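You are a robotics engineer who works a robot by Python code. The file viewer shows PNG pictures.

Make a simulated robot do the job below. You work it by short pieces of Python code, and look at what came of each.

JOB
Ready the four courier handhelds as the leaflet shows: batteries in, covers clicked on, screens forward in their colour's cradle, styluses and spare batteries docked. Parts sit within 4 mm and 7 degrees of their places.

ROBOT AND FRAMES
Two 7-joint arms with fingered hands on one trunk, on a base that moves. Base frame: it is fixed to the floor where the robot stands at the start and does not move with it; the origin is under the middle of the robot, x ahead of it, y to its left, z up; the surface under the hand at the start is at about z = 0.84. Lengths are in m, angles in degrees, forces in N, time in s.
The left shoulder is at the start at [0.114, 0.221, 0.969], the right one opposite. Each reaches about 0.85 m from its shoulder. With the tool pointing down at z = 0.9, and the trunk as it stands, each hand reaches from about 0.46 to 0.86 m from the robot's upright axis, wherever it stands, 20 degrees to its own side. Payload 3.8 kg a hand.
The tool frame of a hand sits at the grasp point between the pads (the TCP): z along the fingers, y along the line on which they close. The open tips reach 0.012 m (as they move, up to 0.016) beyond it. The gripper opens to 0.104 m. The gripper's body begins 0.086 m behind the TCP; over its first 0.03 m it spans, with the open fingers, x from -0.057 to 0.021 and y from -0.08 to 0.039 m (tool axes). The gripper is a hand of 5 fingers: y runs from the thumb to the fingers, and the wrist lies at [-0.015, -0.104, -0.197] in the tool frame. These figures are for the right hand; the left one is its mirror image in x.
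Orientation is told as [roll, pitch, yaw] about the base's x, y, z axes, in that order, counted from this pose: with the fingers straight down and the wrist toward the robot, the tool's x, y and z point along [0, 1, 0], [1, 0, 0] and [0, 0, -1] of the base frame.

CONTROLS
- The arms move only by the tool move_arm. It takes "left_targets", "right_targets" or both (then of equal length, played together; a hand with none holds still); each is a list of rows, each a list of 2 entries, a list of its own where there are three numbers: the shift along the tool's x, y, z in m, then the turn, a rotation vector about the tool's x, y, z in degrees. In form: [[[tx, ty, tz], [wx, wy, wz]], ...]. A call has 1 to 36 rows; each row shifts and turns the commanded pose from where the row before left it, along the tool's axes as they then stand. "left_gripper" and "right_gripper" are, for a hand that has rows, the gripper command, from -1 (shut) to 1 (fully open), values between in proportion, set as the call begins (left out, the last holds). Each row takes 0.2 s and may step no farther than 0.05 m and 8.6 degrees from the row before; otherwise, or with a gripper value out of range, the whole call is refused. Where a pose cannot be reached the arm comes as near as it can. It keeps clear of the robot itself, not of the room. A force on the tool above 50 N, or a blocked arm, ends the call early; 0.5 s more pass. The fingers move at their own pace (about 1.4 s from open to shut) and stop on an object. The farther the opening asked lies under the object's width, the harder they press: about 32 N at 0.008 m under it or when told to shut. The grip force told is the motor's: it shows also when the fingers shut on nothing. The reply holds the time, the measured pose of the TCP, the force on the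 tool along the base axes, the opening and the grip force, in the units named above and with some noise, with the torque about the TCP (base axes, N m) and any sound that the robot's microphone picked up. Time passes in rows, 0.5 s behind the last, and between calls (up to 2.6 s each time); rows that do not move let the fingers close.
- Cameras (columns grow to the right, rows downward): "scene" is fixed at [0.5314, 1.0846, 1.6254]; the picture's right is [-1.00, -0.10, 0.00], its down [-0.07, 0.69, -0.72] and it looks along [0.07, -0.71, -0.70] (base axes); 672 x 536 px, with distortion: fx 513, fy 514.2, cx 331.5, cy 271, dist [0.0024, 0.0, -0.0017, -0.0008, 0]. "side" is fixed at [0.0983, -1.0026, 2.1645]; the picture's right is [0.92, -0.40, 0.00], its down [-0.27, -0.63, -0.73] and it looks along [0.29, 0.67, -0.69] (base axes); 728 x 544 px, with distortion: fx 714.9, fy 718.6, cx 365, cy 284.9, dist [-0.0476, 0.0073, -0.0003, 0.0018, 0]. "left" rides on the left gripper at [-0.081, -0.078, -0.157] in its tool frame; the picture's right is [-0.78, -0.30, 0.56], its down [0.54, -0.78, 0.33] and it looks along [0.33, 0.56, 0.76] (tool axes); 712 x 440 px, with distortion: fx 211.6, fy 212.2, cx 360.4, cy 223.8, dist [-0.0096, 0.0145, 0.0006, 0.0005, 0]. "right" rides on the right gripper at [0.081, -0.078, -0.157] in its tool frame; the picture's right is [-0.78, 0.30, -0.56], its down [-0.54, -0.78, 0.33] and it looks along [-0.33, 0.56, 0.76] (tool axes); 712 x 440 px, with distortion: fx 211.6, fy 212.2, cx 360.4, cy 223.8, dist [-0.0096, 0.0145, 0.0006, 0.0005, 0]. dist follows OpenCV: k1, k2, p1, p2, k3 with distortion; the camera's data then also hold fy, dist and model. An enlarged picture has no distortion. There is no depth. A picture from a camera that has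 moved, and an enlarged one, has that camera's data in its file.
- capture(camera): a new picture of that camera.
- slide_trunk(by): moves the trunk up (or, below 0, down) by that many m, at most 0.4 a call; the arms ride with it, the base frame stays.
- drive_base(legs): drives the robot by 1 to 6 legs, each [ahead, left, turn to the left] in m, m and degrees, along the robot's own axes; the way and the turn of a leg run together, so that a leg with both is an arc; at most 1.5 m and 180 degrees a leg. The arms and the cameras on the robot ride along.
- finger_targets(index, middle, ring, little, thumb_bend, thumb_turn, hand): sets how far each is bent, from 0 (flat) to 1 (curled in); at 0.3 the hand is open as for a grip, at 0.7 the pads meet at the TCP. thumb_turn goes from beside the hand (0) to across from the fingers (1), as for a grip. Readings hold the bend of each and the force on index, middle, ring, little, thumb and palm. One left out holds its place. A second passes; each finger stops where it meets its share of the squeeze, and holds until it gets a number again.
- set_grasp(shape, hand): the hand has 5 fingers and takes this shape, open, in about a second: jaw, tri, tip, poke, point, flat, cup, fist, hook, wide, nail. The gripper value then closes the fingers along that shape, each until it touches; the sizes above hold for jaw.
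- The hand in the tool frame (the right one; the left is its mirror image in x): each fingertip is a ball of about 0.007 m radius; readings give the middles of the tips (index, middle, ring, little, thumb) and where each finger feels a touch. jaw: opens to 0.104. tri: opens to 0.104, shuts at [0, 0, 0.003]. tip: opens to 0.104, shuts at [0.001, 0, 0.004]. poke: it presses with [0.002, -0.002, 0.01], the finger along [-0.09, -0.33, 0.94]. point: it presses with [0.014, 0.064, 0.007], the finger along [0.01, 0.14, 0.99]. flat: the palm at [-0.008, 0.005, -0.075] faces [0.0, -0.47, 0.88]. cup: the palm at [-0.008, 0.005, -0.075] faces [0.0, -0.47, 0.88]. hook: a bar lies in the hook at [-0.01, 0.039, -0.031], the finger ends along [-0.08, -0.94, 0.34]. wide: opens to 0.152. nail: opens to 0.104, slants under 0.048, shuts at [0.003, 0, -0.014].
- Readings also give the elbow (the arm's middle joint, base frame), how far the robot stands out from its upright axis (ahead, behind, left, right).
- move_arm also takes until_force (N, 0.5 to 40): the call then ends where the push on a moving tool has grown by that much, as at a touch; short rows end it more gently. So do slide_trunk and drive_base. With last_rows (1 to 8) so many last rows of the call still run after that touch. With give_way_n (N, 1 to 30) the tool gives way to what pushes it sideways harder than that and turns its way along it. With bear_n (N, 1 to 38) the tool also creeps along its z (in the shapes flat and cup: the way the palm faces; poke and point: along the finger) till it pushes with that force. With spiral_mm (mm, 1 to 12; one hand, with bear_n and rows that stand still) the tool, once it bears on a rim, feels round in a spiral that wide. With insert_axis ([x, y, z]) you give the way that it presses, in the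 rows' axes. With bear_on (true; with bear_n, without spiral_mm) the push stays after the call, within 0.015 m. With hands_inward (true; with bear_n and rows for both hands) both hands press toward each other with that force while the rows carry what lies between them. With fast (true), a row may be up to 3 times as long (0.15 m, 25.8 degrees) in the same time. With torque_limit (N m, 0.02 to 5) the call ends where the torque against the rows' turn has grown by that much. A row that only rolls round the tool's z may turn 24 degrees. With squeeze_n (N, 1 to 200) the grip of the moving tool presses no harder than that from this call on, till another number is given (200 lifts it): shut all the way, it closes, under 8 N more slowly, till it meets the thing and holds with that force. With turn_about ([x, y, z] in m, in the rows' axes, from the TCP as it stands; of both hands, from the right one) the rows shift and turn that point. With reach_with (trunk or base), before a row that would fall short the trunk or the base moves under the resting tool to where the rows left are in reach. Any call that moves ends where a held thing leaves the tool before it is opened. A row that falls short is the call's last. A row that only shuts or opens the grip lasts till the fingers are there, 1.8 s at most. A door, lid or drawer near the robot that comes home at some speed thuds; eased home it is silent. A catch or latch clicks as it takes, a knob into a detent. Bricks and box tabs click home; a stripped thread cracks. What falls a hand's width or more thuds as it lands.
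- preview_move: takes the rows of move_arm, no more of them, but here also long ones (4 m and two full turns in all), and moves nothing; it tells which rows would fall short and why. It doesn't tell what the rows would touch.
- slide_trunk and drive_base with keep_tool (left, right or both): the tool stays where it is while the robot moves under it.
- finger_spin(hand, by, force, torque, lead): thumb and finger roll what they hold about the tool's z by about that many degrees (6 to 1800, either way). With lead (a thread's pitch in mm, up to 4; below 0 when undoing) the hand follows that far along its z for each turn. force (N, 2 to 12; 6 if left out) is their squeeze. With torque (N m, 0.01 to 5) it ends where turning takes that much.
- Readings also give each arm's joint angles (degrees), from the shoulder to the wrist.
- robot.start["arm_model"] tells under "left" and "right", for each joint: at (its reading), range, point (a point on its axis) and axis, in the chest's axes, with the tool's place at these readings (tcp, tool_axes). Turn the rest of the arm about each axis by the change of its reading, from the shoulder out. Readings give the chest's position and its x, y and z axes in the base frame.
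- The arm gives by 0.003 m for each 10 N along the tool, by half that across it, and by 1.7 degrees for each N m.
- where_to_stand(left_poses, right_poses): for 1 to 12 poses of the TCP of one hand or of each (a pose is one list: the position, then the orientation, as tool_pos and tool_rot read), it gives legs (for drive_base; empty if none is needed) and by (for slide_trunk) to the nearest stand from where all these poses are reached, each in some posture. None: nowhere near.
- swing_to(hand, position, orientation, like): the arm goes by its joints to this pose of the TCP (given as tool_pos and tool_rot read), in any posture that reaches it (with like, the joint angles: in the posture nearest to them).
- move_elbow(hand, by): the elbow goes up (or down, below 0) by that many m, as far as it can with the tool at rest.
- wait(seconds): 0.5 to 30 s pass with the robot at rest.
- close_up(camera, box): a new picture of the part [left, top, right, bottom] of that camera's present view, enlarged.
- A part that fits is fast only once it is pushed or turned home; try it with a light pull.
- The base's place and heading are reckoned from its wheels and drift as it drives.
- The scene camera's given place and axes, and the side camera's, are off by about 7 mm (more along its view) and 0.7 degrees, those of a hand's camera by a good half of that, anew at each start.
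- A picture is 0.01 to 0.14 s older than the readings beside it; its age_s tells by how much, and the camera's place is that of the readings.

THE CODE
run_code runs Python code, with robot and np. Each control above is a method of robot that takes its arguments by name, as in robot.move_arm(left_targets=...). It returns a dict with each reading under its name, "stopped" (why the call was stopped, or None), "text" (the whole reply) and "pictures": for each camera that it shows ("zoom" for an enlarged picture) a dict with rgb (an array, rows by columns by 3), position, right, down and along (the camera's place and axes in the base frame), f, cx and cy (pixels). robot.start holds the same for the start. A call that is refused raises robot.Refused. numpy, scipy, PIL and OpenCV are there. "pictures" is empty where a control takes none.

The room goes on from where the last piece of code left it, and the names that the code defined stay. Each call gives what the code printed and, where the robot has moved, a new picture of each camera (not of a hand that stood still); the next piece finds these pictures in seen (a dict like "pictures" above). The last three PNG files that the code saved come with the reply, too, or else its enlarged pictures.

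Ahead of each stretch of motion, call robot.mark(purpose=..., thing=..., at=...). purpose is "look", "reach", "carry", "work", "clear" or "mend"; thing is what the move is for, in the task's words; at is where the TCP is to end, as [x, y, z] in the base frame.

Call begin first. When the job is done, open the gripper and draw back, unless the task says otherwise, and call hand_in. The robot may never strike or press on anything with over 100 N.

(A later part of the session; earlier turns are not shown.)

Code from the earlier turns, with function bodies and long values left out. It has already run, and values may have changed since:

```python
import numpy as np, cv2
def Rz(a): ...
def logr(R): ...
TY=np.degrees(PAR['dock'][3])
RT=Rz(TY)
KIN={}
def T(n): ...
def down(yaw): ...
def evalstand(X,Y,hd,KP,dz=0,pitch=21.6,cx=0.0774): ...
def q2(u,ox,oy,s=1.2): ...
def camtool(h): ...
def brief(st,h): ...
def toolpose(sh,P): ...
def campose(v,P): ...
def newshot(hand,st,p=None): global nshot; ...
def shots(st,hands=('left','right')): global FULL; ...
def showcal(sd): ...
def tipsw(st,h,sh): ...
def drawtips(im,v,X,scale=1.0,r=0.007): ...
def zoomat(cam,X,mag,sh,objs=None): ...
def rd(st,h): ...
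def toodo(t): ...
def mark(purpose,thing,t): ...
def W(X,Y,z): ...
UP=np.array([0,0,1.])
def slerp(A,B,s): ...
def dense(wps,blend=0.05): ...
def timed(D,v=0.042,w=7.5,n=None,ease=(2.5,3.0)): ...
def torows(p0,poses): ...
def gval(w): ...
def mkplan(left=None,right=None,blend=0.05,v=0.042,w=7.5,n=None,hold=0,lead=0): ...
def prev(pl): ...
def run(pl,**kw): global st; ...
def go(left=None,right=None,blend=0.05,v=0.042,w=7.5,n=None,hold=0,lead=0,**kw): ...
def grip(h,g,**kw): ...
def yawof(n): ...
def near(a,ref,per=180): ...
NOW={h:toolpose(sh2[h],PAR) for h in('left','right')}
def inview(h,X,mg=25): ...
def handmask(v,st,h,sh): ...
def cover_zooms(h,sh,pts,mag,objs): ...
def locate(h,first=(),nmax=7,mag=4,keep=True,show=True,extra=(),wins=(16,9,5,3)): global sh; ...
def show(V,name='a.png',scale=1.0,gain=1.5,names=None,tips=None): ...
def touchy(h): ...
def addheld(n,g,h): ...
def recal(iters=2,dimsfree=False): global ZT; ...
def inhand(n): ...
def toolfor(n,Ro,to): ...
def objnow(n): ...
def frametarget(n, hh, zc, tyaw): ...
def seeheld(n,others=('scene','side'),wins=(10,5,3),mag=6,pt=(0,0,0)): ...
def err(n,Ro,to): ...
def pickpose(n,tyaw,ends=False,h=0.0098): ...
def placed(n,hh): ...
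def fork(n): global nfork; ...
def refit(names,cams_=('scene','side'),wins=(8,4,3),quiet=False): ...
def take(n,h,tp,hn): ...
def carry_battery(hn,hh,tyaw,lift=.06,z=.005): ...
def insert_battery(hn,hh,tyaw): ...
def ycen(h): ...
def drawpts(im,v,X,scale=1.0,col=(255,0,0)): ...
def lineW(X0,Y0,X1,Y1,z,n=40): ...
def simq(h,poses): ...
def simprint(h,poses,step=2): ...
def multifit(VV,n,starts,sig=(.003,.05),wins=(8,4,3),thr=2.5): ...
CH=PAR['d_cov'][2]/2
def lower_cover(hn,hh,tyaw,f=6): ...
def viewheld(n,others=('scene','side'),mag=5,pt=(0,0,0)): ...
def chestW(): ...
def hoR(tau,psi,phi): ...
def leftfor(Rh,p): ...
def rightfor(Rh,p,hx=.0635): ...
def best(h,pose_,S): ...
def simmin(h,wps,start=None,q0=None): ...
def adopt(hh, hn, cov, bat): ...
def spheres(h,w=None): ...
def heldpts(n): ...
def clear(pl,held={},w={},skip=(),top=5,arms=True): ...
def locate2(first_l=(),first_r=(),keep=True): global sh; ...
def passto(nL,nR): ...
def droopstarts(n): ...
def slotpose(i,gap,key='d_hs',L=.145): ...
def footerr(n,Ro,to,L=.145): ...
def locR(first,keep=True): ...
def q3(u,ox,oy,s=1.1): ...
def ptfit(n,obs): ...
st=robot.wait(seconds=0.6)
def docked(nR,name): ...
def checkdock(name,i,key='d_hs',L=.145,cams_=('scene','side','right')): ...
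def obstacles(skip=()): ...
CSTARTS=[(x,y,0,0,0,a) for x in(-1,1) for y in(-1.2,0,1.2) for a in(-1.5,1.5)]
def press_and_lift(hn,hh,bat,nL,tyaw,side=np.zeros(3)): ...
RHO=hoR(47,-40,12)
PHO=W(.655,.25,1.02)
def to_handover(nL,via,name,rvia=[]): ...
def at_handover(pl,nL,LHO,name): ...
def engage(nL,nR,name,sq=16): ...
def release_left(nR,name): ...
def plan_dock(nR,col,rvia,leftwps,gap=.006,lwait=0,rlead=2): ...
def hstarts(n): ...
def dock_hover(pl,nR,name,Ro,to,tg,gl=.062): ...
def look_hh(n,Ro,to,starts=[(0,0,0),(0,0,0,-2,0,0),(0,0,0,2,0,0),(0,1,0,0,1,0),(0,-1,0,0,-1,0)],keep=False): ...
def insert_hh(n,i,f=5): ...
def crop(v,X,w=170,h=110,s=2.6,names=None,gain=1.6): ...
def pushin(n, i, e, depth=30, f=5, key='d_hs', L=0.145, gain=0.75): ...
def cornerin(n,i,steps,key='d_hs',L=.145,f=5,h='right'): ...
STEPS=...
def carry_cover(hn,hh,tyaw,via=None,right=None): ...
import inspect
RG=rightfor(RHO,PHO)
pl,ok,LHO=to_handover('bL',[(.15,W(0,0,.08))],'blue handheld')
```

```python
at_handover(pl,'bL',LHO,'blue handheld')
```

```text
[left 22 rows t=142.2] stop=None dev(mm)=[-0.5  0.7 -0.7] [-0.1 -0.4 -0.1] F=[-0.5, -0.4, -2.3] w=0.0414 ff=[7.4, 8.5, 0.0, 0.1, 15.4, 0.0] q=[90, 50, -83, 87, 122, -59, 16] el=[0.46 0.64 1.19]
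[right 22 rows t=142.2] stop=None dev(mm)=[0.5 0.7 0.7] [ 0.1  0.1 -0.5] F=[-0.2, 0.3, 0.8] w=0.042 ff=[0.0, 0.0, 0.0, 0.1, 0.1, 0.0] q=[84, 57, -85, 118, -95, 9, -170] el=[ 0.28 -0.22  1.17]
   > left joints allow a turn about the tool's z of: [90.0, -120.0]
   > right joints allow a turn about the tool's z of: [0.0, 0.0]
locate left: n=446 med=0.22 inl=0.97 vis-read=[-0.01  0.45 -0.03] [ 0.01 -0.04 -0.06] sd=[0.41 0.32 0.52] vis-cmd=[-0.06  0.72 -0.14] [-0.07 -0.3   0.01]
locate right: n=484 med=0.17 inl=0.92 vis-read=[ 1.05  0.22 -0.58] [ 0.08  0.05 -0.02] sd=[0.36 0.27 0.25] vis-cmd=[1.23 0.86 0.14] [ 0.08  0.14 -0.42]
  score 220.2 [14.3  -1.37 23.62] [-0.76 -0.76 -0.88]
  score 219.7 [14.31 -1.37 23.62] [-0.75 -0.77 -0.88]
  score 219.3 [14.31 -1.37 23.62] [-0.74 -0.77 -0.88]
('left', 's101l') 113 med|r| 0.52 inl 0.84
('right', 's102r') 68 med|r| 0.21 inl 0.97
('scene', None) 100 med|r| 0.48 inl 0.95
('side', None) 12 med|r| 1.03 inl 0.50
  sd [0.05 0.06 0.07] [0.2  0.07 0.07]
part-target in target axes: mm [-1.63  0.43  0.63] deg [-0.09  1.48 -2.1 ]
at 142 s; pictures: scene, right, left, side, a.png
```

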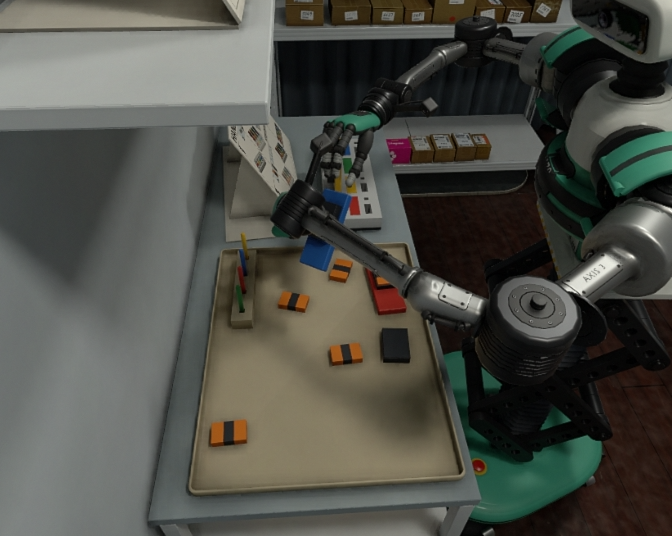

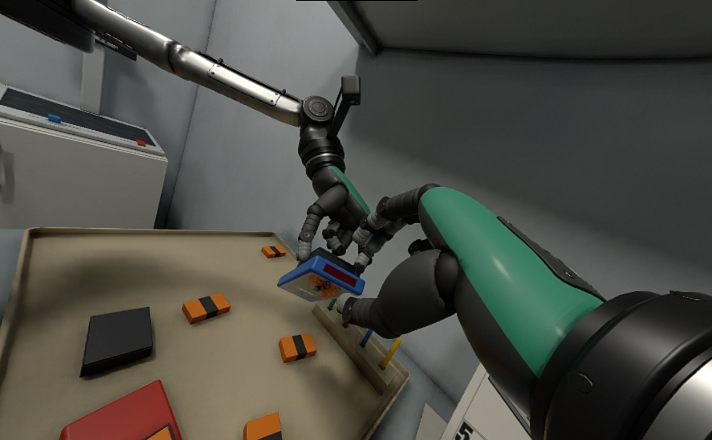

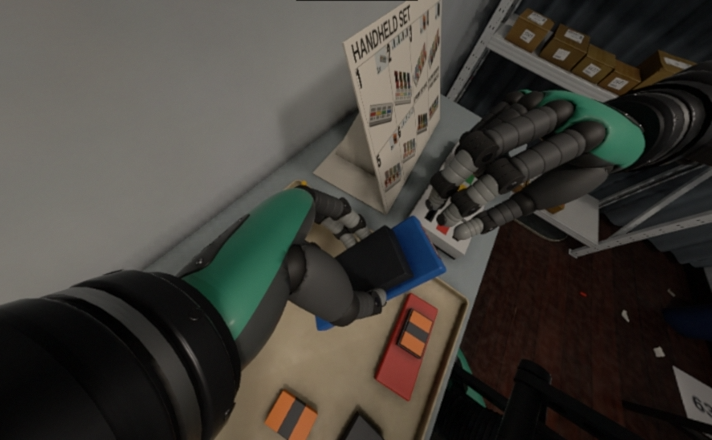

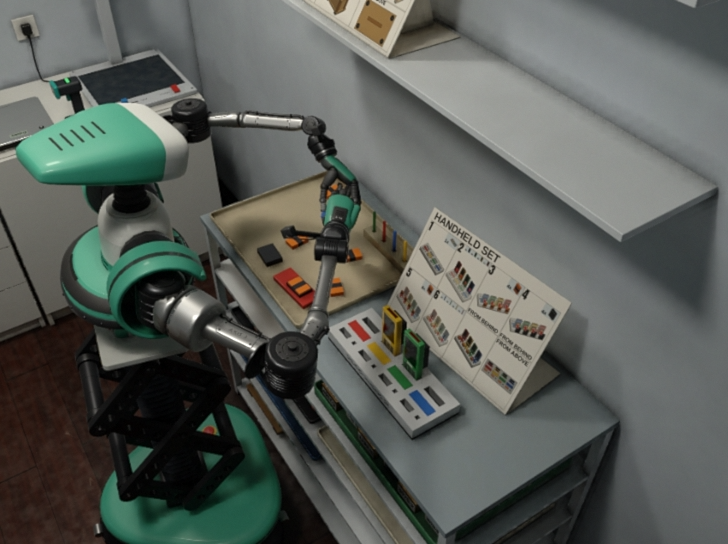

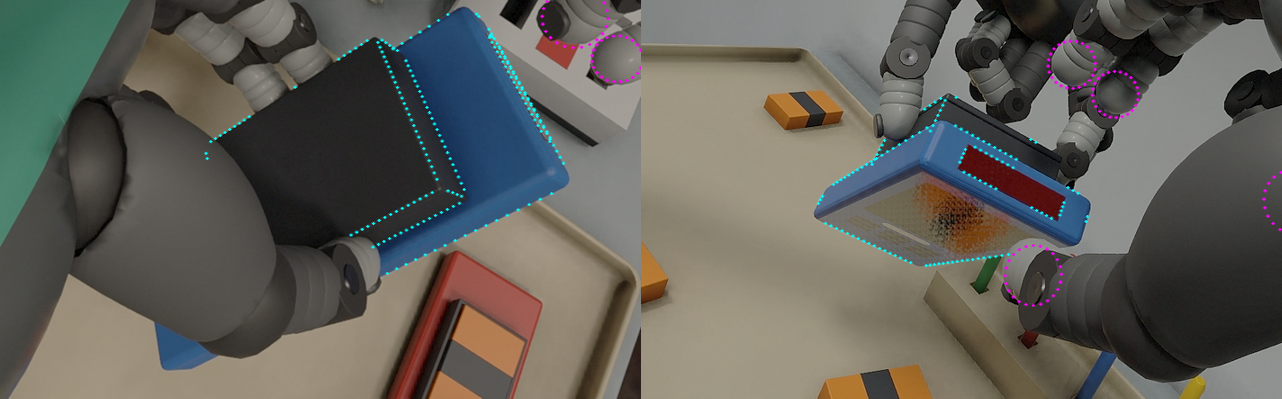

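```python
d=engage('bL','bR','blue handheld',sq=16)
```

```text
every row is in reach
0 [  73   52  -78  117 -126   10 -147] err 0.0000 mg 25 el [ 0.3  -0.21  1.13] wr [0.51 0.04 1.13]
[right 6 rows t=143.6] stop=None dev(mm)=[-0.2 -0.7  0.2] [0.  0.1 0.5] F=[0.0, 1.3, 0.1] w=0.0416 ff=[0.0, 0.0, 0.1, 0.0, 0.0, 0.0] q=[72, 52, -77, 116, -121, 11, -153] el=[ 0.3  -0.21  1.13]
   > right joints allow a turn about the tool's z of: [360.0, 0.0]
[right 3 rows t=145.8] stop=None dev(mm)=[-0.3 -0.7  0.1] [0.  0.1 0.5] F=[-0.9, 1.3, -0.6] w=0.009 ff=[8.9, 7.8, 0.0, 0.0, 16.6, 0.1] q=[72, 52, -77, 116, -121, 11, -153] el=[ 0.3  -0.21  1.13]
   > right joints allow a turn about the tool's z of: [360.0, 0.0]
[[0.009, 0.0113, 0.0031], [-0.0087, 0.0124, 0.0046], [-0.0246, -0.0083, -0.0626], [-0.0353, -0.0081, -0.0678], [-0.0006, -0.0126, 0.0031]] [8.9, 7.8, 0.0, 0.0, 16.6, 0.1] [0.7, -1.9, -2.2]
locate left: n=380 med=0.20 inl=0.96 vis-read=[-0.15  0.43 -0.05] [ 0.01 -0.06 -0.05] sd=[0.39 0.22 0.57] vis-cmd=[-0.03 -0.1  -0.27] [-0.04  0.03  0.09]
locate right: n=514 med=0.16 inl=0.94 vis-read=[ 0.89  0.42 -0.34] [-0.02  0.01  0.04] sd=[0.29 0.21 0.19] vis-cmd=[ 0.05 -0.33 -0.51] [0.1  0.12 0.43]
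  score 192.0 [13.52 -1.77 24.01] [-0.31 -1.35  0.79]
  score 191.2 [13.51 -1.77 24.01] [-0.31 -1.35  0.79]
  score 191.1 [13.51 -1.77 24.01] [-0.31 -1.36  0.79]
('left', 's103l') 77 med|r| 0.58 inl 0.79
('right', 's104r') 84 med|r| 0.24 inl 0.98
('scene', None) 85 med|r| 0.24 inl 0.86
('side', None) 13 med|r| 2.08 inl 0.23
  sd [0.08 0.04 0.04] [0.12 0.04 0.06]
in right [ 0.1667 -0.1131 61.9584]
at 146 s; pictures: scene, right, side, a.png
```

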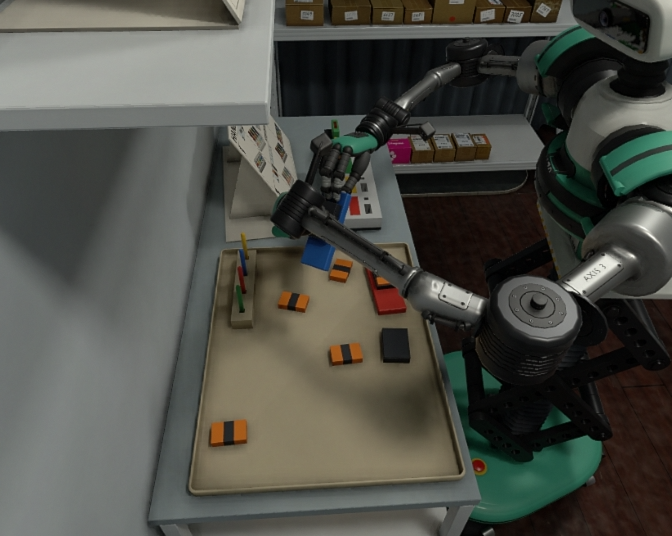

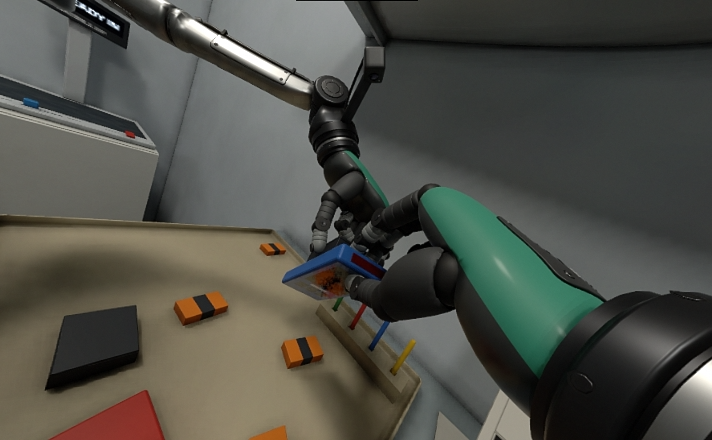

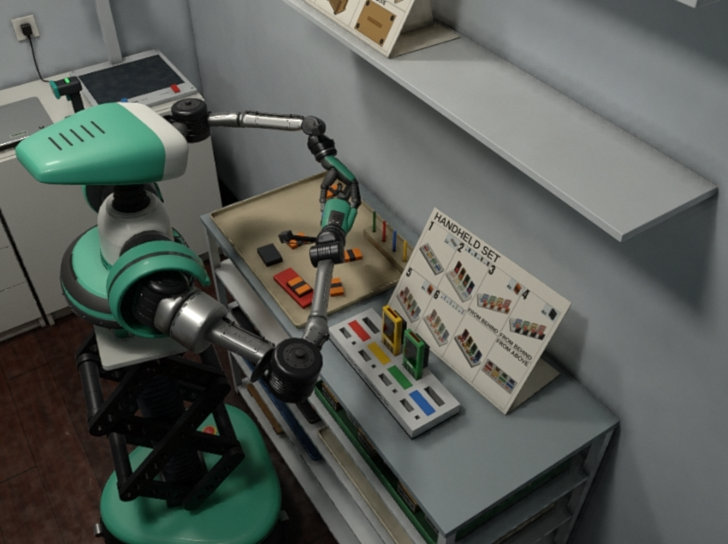

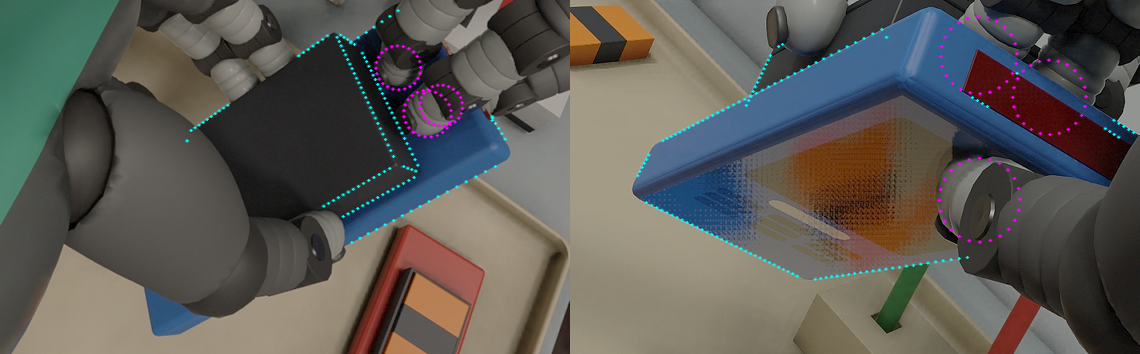

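```python
VV=release_left('bR','blue handheld'); show(VV[:2],scale=.8,gain=1.6,names=['bR'],tips='right')
for ty in (TY-5,):
    Rg,tg=pickpose('c2',ty,h=.0115); print(T('c2'),tg@RT,np.degrees(logr(Rg@down(TY).T)))
```

```text
[left 1 rows t=147.3] stop=None dev(mm)=[-0.2  0.3  0.1] [ 0.  -0.1 -0.2] F=[0.3, -0.1, -0.5] w=0.0636 ff=[0.0, 0.0, 0.0, 0.1, 0.2, 0.0] q=[89, 50, -83, 87, 122, -59, 16] el=[0.46 0.64 1.18]
   > left joints allow a turn about the tool's z of: [90.0, -120.0]
[[0.009, 0.0113, 0.0031], [-0.0087, 0.0124, 0.0046], [-0.0252, -0.0036, -0.0654], [-0.0375, -0.006, -0.0704], [-0.0006, -0.0126, 0.0031]] [8.3, 7.6, 0.1, 0.1, 17.3, 0.0]
locate left: n=377 med=0.21 inl=0.96 vis-read=[-0.15  0.52 -0.06] [-0.01 -0.08 -0.09] sd=[0.39 0.22 0.57] vis-cmd=[0.19 0.4  0.59] [ 0.01  0.03 -0.03]
locate right: n=511 med=0.17 inl=0.93 vis-read=[ 0.78  0.58 -0.15] [-0.03  0.1   0.05] sd=[0.28 0.21 0.19] vis-cmd=[ 0.03 -0.14 -0.63] [-0.21  0.06 -0.03]
  score 172.6 [-1.17 -4.86 61.84] [ 1.54 -4.89 -0.9 ]
  score 172.6 [-1.17 -4.85 61.81] [ 1.5  -4.88 -0.9 ]
  score 172.3 [-1.17 -4.86 61.82] [ 1.49 -4.88 -0.9 ]
  score 172.2 [-1.17 -4.83 61.74] [ 1.62 -4.89 -0.88]
('right', 's106r') 62 med|r| 0.24 inl 0.98
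('left', 's105l') 85 med|r| 0.68 inl 0.76
('scene', None) 83 med|r| 0.65 inl 0.89
('side', None) 9 med|r| 0.82 inl 0.78
  sd [0.05 0.07 0.08] [0.2  0.09 0.07]
(array([0.5324, 0.3953, 0.8532]), np.float64(85.27829586925209)) [0.5324 0.3953 0.8593] [ 0.      0.     -4.7217]
at 147 s; pictures: scene, left, side, a.png
```

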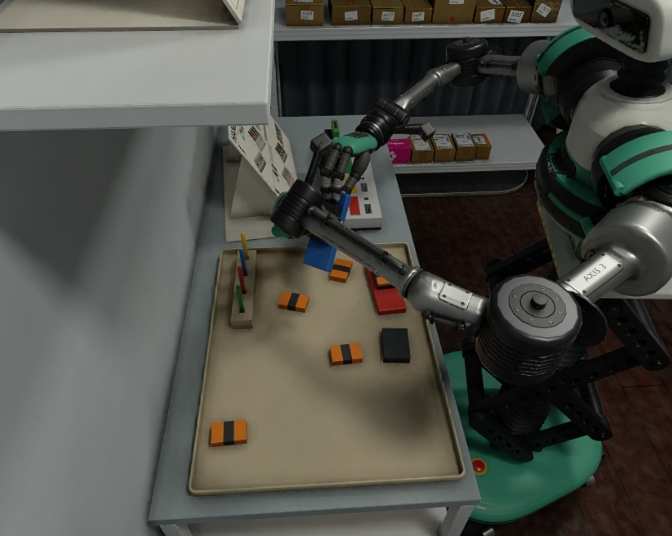

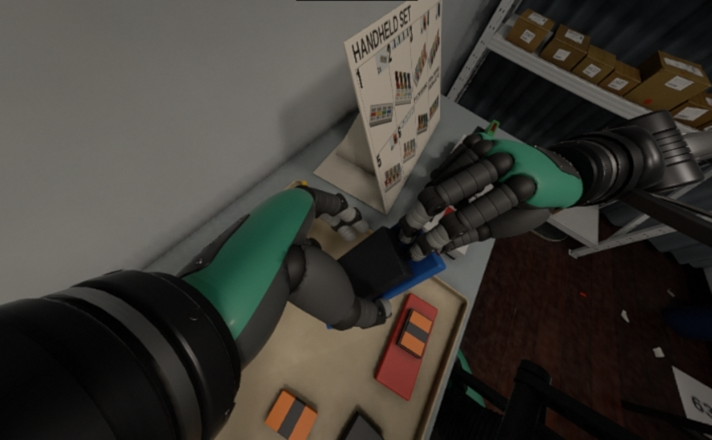

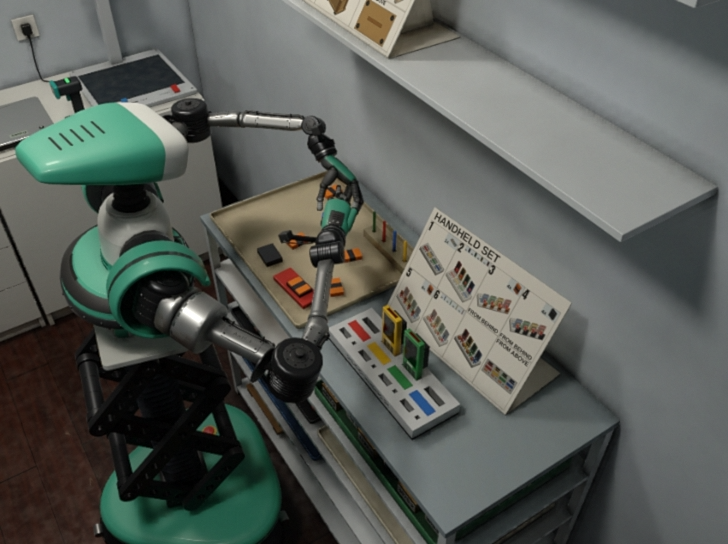

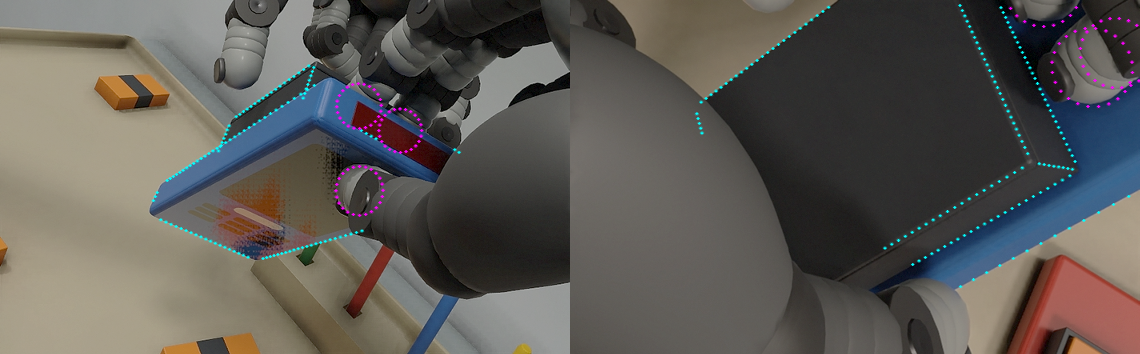

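```python
Rg,tg=pickpose('c2',TY-5,h=.0115)
RL,tL=NOW['left']
lw=[(slerp(RL,Rg,.55),W(.62,.37,1.03)),(Rg,tg+.085*UP),(Rg,tg+.028*UP)]
pl,Ro,to=plan_dock('bR','blue',[(.75,W(.675,.04,1.10)),(1,W(.685,-.255,1.085))],lw,gap=.007,lwait=4)
clear(pl,held={'right':'bR'},w={'left':.062},top=10); print(len(pl['left']),prev(pl))
simprint('left',pl['left'],3); simprint('right',pl['right'],3)
print(np.round([p[1]@RT for p in pl['right']],3))
```

```text
clearance: lr 0-89 8mm@0; r/dock held 9mm@19; l/c2 hand0 18mm@15; l/b6 hand4 29mm@15; l/rimN hand8 30mm@15; r/Gd held 31mm@17; l/table hand8 31mm@15; r/leaflet held 39mm@8; r/Yd held 45mm@12; r/table held 45mm@19
22 left hand would fall short: row 12, 13 (row 12: joint 4 at its end (1 is at the shoulder); short by 0.007 m and 1.0 degrees; another posture of the arm reaches the last pose; with reach_with the robot looks for a place from which the rows are in reach)
left fingertips at the last pose, as now bent (base frame): [[0.501, 0.477, 0.882], [0.5, 0.493, 0.882], [0.454, 0.507, 0.945], [0.452, 0.519, 0.951], [0.422, 0.479, 0.884]]
right fingertips at the last pose, as now bent (base frame): [[0.654, -0.138, 1.02], [0.658, -0.156, 1.02], [0.636, -0.174, 1.087], [0.635, -0.187, 1.092], [0.631, -0.151, 1.018]]
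0 [ 88  50 -81  86 121 -61  15] err 0.0000 mg 43 el [0.46 0.63 1.18] wr [0.71 0.42 1.2 ]
3 [ 89  60 -78  98 109 -62  25] err 0.0000 mg 46 el [0.42 0.67 1.19] wr [0.67 0.45 1.23]
6 [ 89  72 -79 116  91 -61  40] err 0.0000 mg 28 el [0.37 0.71 1.19] wr [0.59 0.47 1.23]
9 [ 85  80 -82 135  67 -64  60] err 0.0000 mg 9 el [0.34 0.73 1.19] wr [0.51 0.45 1.19]
12 [ 70  78 -82 144  40 -75  77] err 0.0139 mg 0 el [0.34 0.73 1.17] wr [0.45 0.42 1.13]
15 [ 58  78 -81 144  26 -72  82] err 0.0010 mg 0 el [0.33 0.73 1.15] wr [0.43 0.42 1.08]
18 [ 55  77 -78 144  26 -72  81] err 0.0010 mg 0 el [0.33 0.73 1.15] wr [0.43 0.42 1.08]
21 [ 53  77 -75 144  26 -73  81] err 0.0010 mg 0 el [0.33 0.73 1.15] wr [0.43 0.42 1.08]
0 [  74   52  -80  116 -124    9 -149] err 0.0000 mg 23 el [ 0.3  -0.21  1.13] wr [0.51 0.03 1.13]
3 [  79   55  -81  118 -128   16 -140] err 0.0000 mg 26 el [ 0.29 -0.22  1.15] wr [0.51 0.02 1.15]
6 [  90   59  -82  118 -121   37 -135] err 0.0000 mg 26 el [ 0.28 -0.23  1.19] wr [ 0.51 -0.    1.21]
9 [  99   60  -84  110 -111   54 -139] err 0.0000 mg 33 el [ 0.27 -0.24  1.22] wr [ 0.53 -0.04  1.26]
12 [  99   67  -84  100 -102   55 -155] err 0.0000 mg 17 el [ 0.24 -0.25  1.22] wr [ 0.55 -0.15  1.27]
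15 [  99   69  -84   85  -95   57 -171] err 0.0000 mg 1 el [ 0.23 -0.25  1.21] wr [ 0.55 -0.25  1.27]
18 [ 102   84  -95   98  -95   50 -171] err 0.0000 mg 1 el [ 0.16 -0.27  1.21] wr [ 0.49 -0.27  1.22]
21 [  97   84  -91   98  -96   49 -171] err 0.0000 mg 1 el [ 0.16 -0.27  1.2 ] wr [ 0.49 -0.27  1.21]
[[ 0.633  0.212  1.062]
 [ 0.633  0.212  1.062]
 [ 0.635  0.204  1.064]
 [ 0.64   0.186  1.068]
 [ 0.646  0.16   1.074]
 [ 0.652  0.134  1.079]
 [ 0.658  0.109  1.085]
 [ 0.665  0.083  1.091]
 [ 0.671  0.05   1.095]
 [ 0.675  0.009  1.097]
 [ 0.677 -0.031  1.096]
 [ 0.679 -0.072  1.094]
 [ 0.68  -0.113  1.092]
 [ 0.682 -0.154  1.09 ]
 [ 0.683 -0.195  1.088]
 [ 0.676 -0.234  1.082]
 [ 0.648 -0.256  1.067]
 [ 0.617 -0.257  1.05 ]
 [ 0.609 -0.257  1.03 ]
 [ 0.609 -0.257  1.022]
 [ 0.609 -0.257  1.022]
 [ 0.609 -0.257  1.022]]
at 147 s; pictures: scene, side
```

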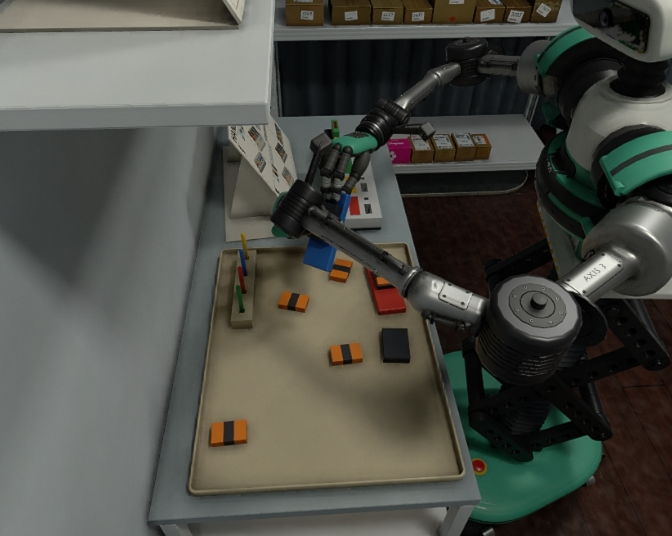

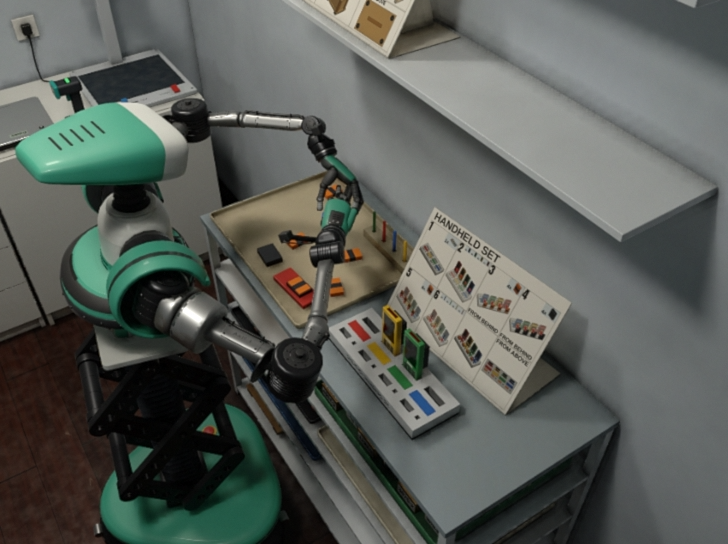

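```python
lw=[(slerp(RL,Rg,.55),W(.635,.36,1.01)),(Rg,tg+W(.028,-.01,.058)),(Rg,tg+.022*UP)]
pl,Ro,to=plan_dock('bR','blue',[(.75,W(.675,.04,1.10)),(1,W(.685,-.255,1.085))],lw,gap=.007,lwait=5)
clear(pl,held={'right':'bR'},w={'left':.062},top=10); print(len(pl['left']),prev(pl))
simprint('left',pl['left'],3); print(T('red'),T('br'))
Ro2,to2=frametarget('c2','red',0.014+CH+.004,TY) if False else (None,None)
```

```text
clearance: lr 0-89 8mm@0; r/dock held 9mm@19; l/c2 hand0 13mm@16; l/b6 hand4 23mm@16; l/table hand8 25mm@16; l/rimN hand8 26mm@16; r/Gd held 31mm@17; r/leaflet held 39mm@8; r/Yd held 45mm@12; r/table held 45mm@19
22 every row is in reach
left fingertips at the last pose, as now bent (base frame): [[0.501, 0.477, 0.876], [0.5, 0.493, 0.876], [0.453, 0.506, 0.938], [0.451, 0.518, 0.944], [0.421, 0.479, 0.877]]
right fingertips at the last pose, as now bent (base frame): [[0.654, -0.138, 1.02], [0.658, -0.156, 1.02], [0.636, -0.174, 1.087], [0.635, -0.187, 1.092], [0.631, -0.151, 1.018]]
0 [ 88  50 -81  86 121 -61  15] err 0.0000 mg 43 el [0.45 0.63 1.18] wr [0.71 0.42 1.2 ]
3 [ 88  57 -78  95 110 -62  24] err 0.0000 mg 49 el [0.43 0.66 1.18] wr [0.68 0.45 1.22]
6 [ 87  68 -79 111  93 -59  37] err 0.0000 mg 33 el [0.39 0.7  1.19] wr [0.62 0.46 1.21]
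9 [ 84  75 -82 126  71 -61  55] err 0.0000 mg 18 el [0.36 0.72 1.19] wr [0.55 0.45 1.18]
12 [ 76  76 -86 139  43 -69  75] err 0.0000 mg 5 el [0.35 0.72 1.17] wr [0.48 0.42 1.13]
15 [ 66  77 -89 143  26 -71  83] err 0.0000 mg 1 el [0.34 0.73 1.16] wr [0.43 0.42 1.08]
18 [ 63  78 -87 144  25 -71  83] err 0.0000 mg 0 el [0.34 0.73 1.15] wr [0.43 0.42 1.08]
21 [ 60  77 -84 144  25 -72  83] err 0.0000 mg 0 el [0.34 0.73 1.15] wr [0.43 0.42 1.08]
(array([0.5322, 0.2405, 0.8525]), np.float64(-85.00614190435017)) (array([0.5332, 0.2262, 0.8669]), np.float64(-85.66906569624504))
at 147 s; pictures: scene, side
```

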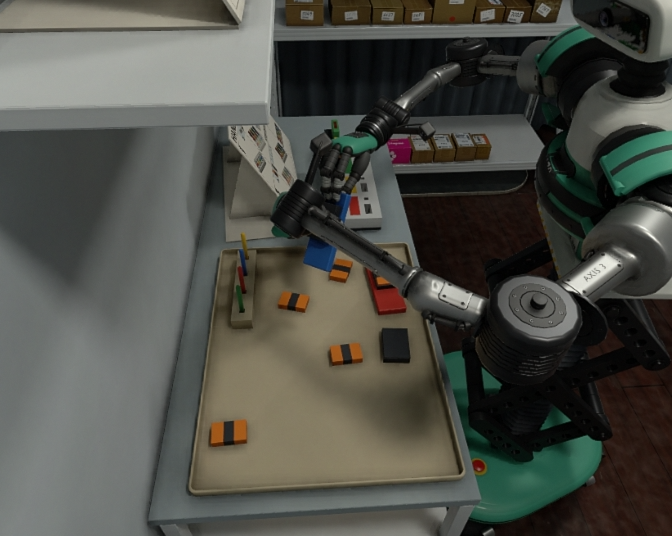

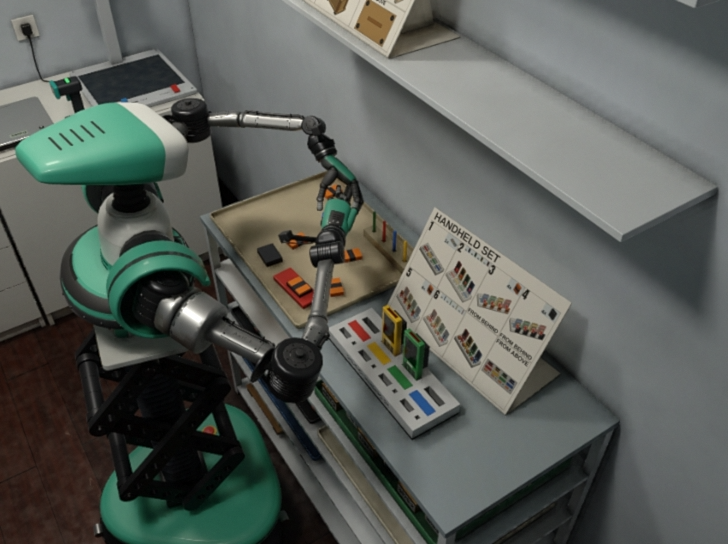

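```python
dock_hover(pl,'bR','blue handheld',Ro,to,tg)
```

```text
[left 22 rows t=152.2] stop=None dev(mm)=[ 0.1  1.6 -1.1] [ 0.2  0.3 -0.5] F=[-0.5, 0.1, -0.4] w=0.0646 ff=[0.0, 0.0, 0.0, 0.0, 0.0, 0.1] q=[85, 77, -109, 143, 26, -69, 87] el=[0.35 0.73 1.18]
[right 22 rows t=152.2] stop=None dev(mm)=[-0.3  0.5  0.2] [-0.2 -0.5 -0.1] F=[0.7, 0.2, -2.4] w=0.0088 ff=[8.0, 7.8, 0.0, 0.1, 16.1, 0.0] q=[81, 84, -74, 99, -98, 50, -171] el=[ 0.16 -0.26  1.19]
   > left joints allow a turn about the tool's z of: [250.0, -90.0]
   > right joints allow a turn about the tool's z of: [180.0, 0.0]
[[0.009, 0.0113, 0.0031], [-0.0083, 0.0139, 0.0048], [-0.0252, -0.0036, -0.0654], [-0.0375, -0.006, -0.0704], [0.0001, -0.0134, 0.0033]]
locate left: n=1348 med=0.39 inl=0.82 vis-read=[ 0.08 -0.88  0.07] [-0.   -0.02  0.04] sd=[0.04 0.05 0.1 ] vis-cmd=[ 0.49  0.68 -0.51] [ 0.22  0.26 -0.53]
locate right: n=1325 med=0.34 inl=0.97 vis-read=[-0.53 -0.55  0.09] [0.05 0.06 0.02] sd=[0.06 0.05 0.08] vis-cmd=[-1.29 -0.51  0.17] [-0.16 -0.42 -0.1 ]
  score 166.3 [ 0.45 -2.55 61.81] [ 0.76 -2.27 -0.07]
  score 166.3 [ 0.44 -2.54 61.82] [ 0.72 -2.27 -0.06]
  score 166.0 [ 0.44 -2.56 61.82] [ 0.74 -2.28 -0.07]
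  score 165.9 [ 0.44 -2.54 61.75] [ 0.78 -2.25 -0.06]
('right', 's108r') 89 med|r| 0.28 inl 0.96
('scene', None) 66 med|r| 0.32 inl 0.92
('side', None) 69 med|r| 0.62 inl 0.71
  sd [0.07 0.06 0.17] [0.16 0.06 0.11]
foot-target (up, -Y, +X) mm [ 0.54 -1.73  5.22] deg [-0.86  3.01  0.6 ]
at 152 s; pictures: scene, right, left, side, a.png
```

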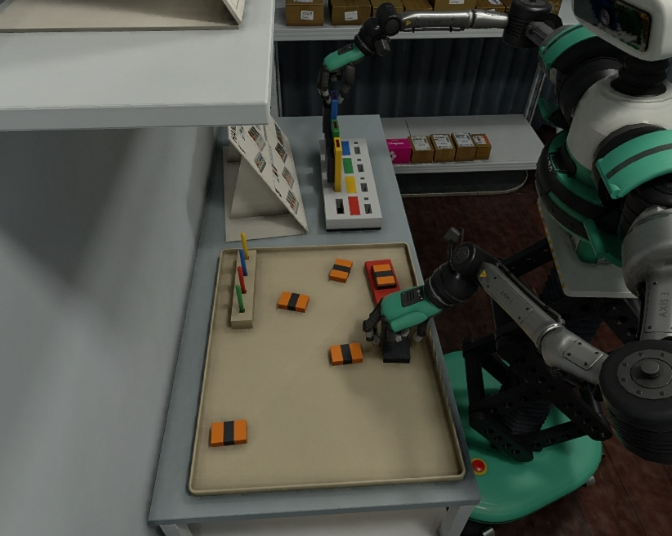

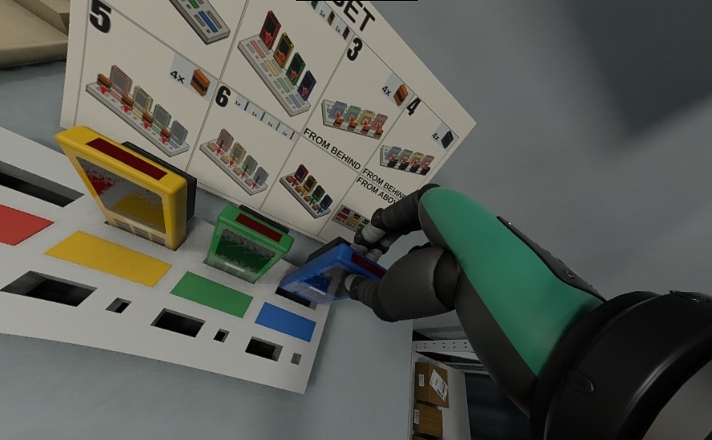

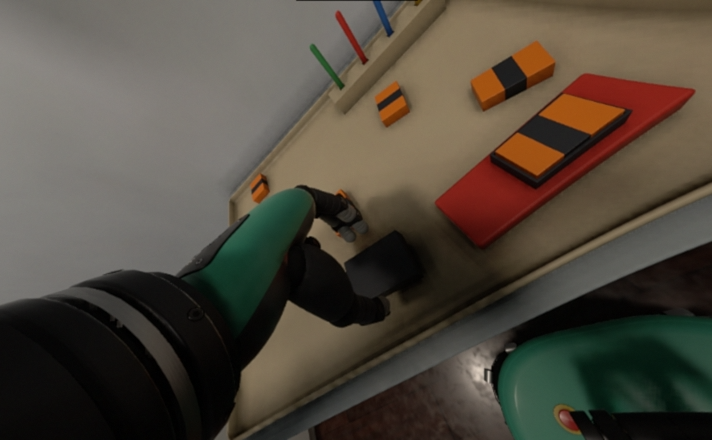

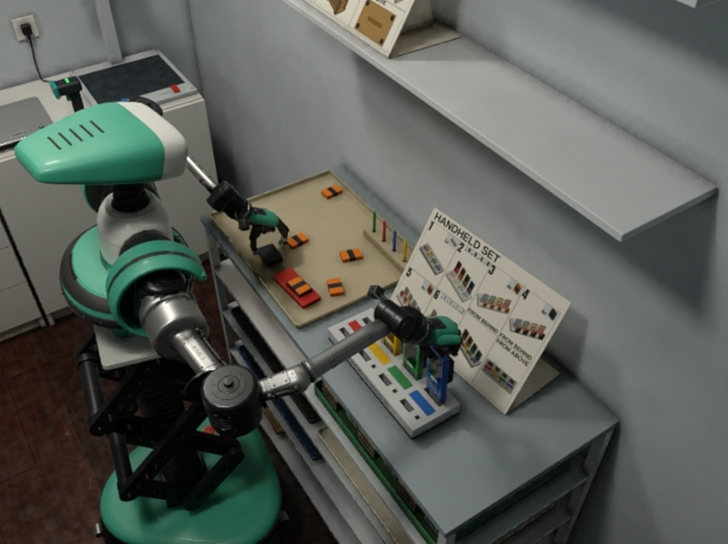

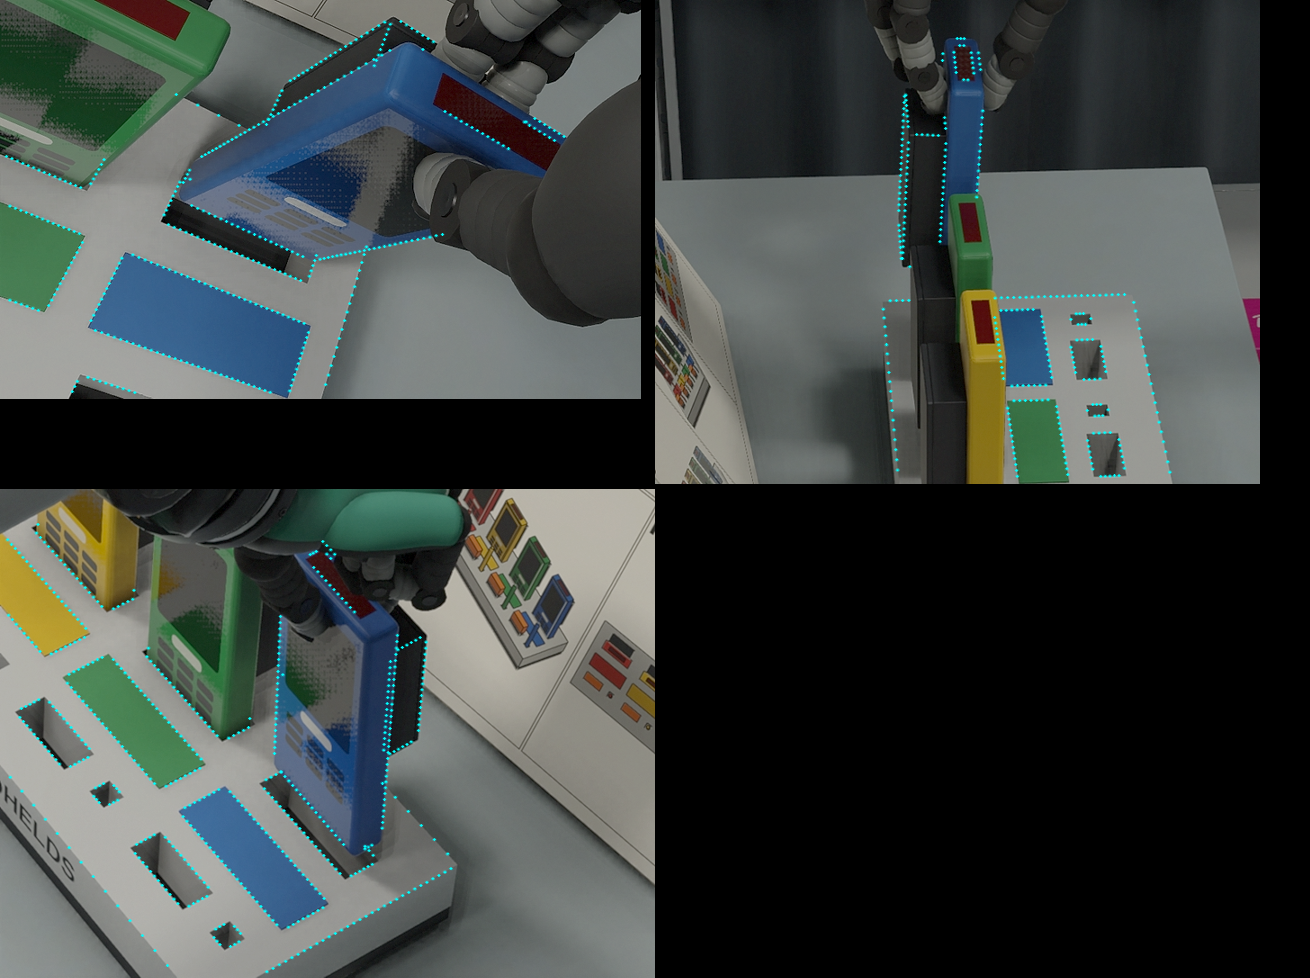

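```python
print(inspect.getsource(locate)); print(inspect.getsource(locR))
Ro,to=slotpose(3,.003); Rt,tt=toolfor('bR',Ro,to)
pl=mkplan(right=[(Rt,tt)],v=.004,w=1.6,hold=3); print(prev(pl).split('\n')[0])
run(pl,right_gripper=-1,squeeze_n=12)
VV,e=look_hh('bR',Ro,to); show(VV[:2],scale=.9,gain=1.5,names=['bR','dock'])
```

```text
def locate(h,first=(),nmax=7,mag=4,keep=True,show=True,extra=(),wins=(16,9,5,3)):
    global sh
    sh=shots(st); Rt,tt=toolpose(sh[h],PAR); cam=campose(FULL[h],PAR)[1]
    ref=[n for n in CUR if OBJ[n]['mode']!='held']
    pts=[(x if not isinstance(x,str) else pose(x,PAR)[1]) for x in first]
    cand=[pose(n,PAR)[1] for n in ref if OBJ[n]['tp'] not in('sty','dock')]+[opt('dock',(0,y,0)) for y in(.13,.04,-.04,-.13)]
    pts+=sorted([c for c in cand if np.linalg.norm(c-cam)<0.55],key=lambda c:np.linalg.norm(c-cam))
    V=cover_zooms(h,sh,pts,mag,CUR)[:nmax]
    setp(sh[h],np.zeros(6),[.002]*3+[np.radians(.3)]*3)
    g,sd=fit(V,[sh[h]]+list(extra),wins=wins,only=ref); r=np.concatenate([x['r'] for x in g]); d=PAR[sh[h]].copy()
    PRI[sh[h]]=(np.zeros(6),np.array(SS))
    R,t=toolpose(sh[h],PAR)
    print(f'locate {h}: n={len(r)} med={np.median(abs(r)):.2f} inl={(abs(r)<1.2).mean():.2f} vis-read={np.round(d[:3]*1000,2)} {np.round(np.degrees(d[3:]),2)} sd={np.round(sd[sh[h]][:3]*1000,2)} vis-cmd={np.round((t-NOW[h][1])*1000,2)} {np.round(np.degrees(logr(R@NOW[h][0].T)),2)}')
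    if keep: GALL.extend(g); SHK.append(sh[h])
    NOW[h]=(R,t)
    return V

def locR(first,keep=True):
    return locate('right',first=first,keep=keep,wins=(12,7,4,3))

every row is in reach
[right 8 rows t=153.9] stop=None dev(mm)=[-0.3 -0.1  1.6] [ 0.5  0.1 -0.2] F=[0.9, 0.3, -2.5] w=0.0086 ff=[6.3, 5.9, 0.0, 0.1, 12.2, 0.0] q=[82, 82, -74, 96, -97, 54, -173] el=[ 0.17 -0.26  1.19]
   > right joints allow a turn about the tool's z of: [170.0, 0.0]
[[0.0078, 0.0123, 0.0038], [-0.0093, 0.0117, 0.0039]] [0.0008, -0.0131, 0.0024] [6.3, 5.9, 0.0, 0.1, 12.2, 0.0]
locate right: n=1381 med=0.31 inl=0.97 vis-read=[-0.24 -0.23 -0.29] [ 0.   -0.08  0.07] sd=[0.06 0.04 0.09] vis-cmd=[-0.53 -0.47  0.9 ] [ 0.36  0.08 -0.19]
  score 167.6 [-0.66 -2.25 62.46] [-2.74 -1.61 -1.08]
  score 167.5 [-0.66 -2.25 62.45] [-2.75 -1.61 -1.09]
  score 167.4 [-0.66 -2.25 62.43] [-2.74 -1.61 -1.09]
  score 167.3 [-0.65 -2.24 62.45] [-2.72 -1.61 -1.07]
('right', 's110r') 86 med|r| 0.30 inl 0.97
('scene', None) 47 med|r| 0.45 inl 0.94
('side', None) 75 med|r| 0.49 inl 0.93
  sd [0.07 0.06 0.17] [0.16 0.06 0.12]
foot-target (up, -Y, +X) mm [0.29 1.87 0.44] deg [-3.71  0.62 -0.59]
at 154 s; pictures: scene, right, side, a.png
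```

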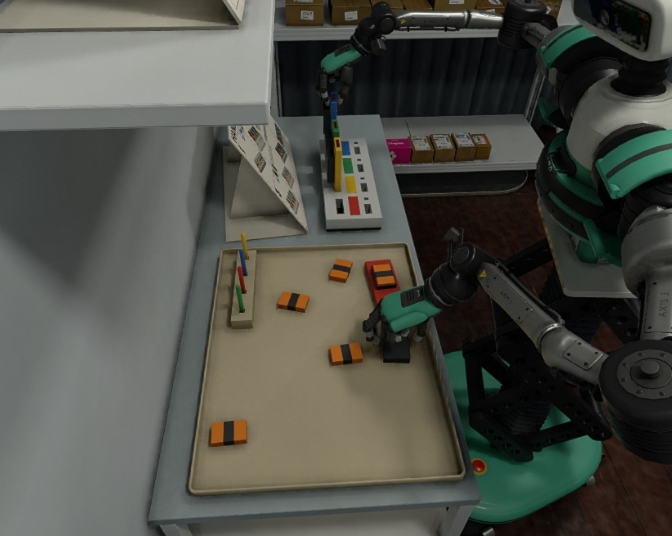

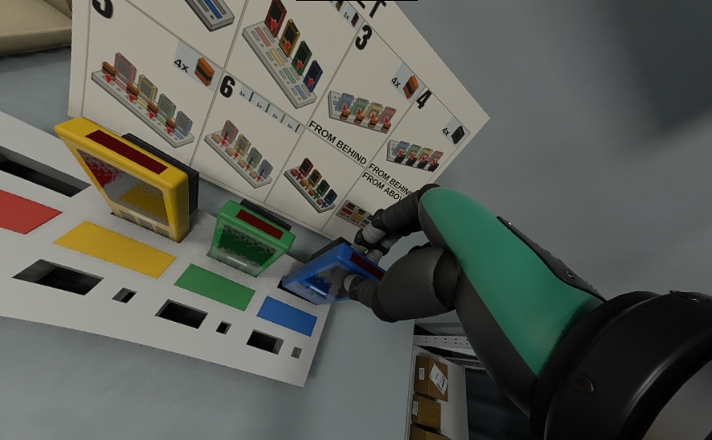

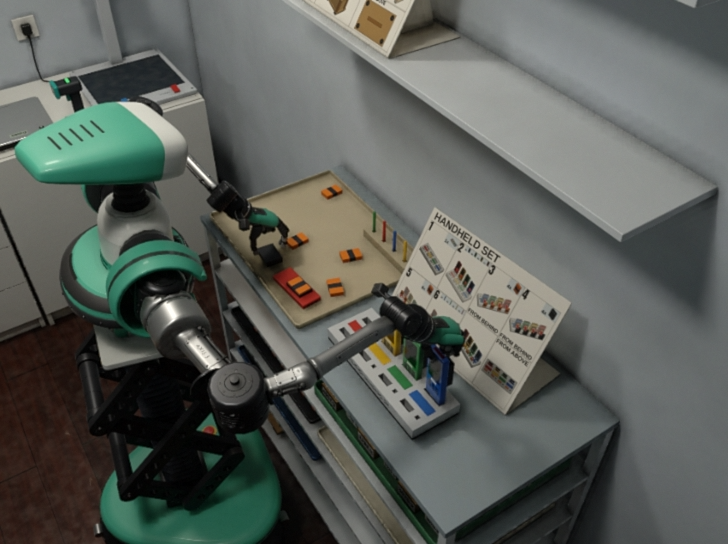

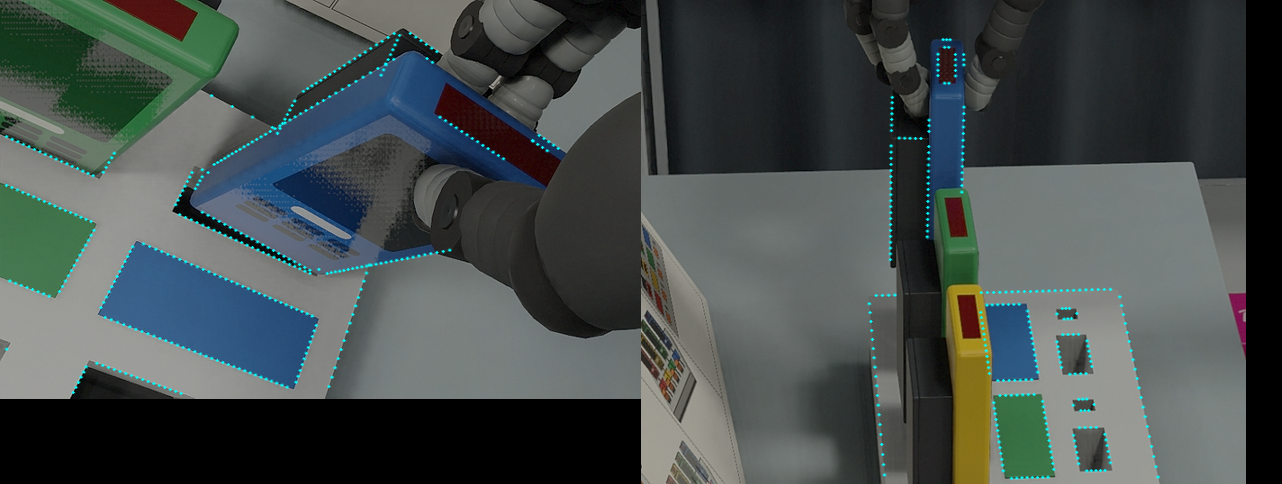

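```python
def cornerplan(n,i,steps,key='d_hs',L=.145):
    Ro,to=slotpose(i,0,key,L); foot0=to-Ro[:,0]*L/2; Yv=-Ro[:,1]; P=[]
    for a,y,z in steps:
        R=Ro@Rz(a); P.append(toolfor(n,R,foot0+y*.001*Yv+z*.001*UP+R[:,0]*L/2))
    return P
P=cornerplan('bR',3,STEPS); print(prev({'right':P})); simprint('right',P); print(np.degrees(KIN['right']['rng']))
print(np.round(torows(NOW['right'],P[:3]),4))
```

```text
right hand would fall short: row 1 (row 1: joint 7 at its end (1 is at the shoulder); short by 0.003 m and 4.0 degrees; another posture of the arm reaches the last pose; with reach_with the robot looks for a place from which the rows are in reach)
right fingertips at the last pose, as now bent (base frame): [[0.656, -0.138, 0.981], [0.66, -0.155, 0.981], [0.645, -0.174, 1.05], [0.645, -0.186, 1.055], [0.633, -0.15, 0.981]]
0 [ 139   78 -138   97  -90   45 -172] err 0.0113 mg 0 el [ 0.17 -0.26  1.24] wr [ 0.5  -0.26  1.21]
2 [ 142   77 -143   98  -90   43 -172] err 0.0069 mg 0 el [ 0.17 -0.26  1.25] wr [ 0.5  -0.25  1.21]
4 [ 141   77 -142   98  -90   43 -172] err 0.0058 mg 0 el [ 0.17 -0.26  1.25] wr [ 0.5  -0.25  1.21]
6 [ 139   77 -141   97  -90   43 -172] err 0.0089 mg 0 el [ 0.17 -0.26  1.24] wr [ 0.5  -0.26  1.2 ]
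8 [ 135   78 -138   97  -90   42 -172] err 0.0132 mg 0 el [ 0.17 -0.26  1.24] wr [ 0.5  -0.26  1.19]
10 [ 135   78 -139   96  -90   41 -172] err 0.0127 mg 0 el [ 0.17 -0.26  1.24] wr [ 0.5  -0.26  1.18]
12 [ 134   78 -139   96  -90   40 -172] err 0.0125 mg 0 el [ 0.17 -0.26  1.24] wr [ 0.5  -0.26  1.18]
13 [ 134   78 -139   96  -90   40 -172] err 0.0125 mg 0 el [ 0.17 -0.26  1.24] wr [ 0.5  -0.26  1.18]
[[ -66.  170.]
 [ -23.  147.]
 [-147.  147.]
 [   2.  144.]
 [-164.  164.]
 [-115.  115.]
 [-172.  172.]]
[[[ 0.0019  0.0008  0.0016]
  [ 0.5855 -0.544  -3.7388]]

 [[ 0.0035  0.0001  0.0005]
  [ 0.0623 -1.4976 -0.0585]]

 [[ 0.0001 -0.0001  0.0015]
  [ 0.      0.      0.    ]]]
at 154 s; pictures: scene, side
```

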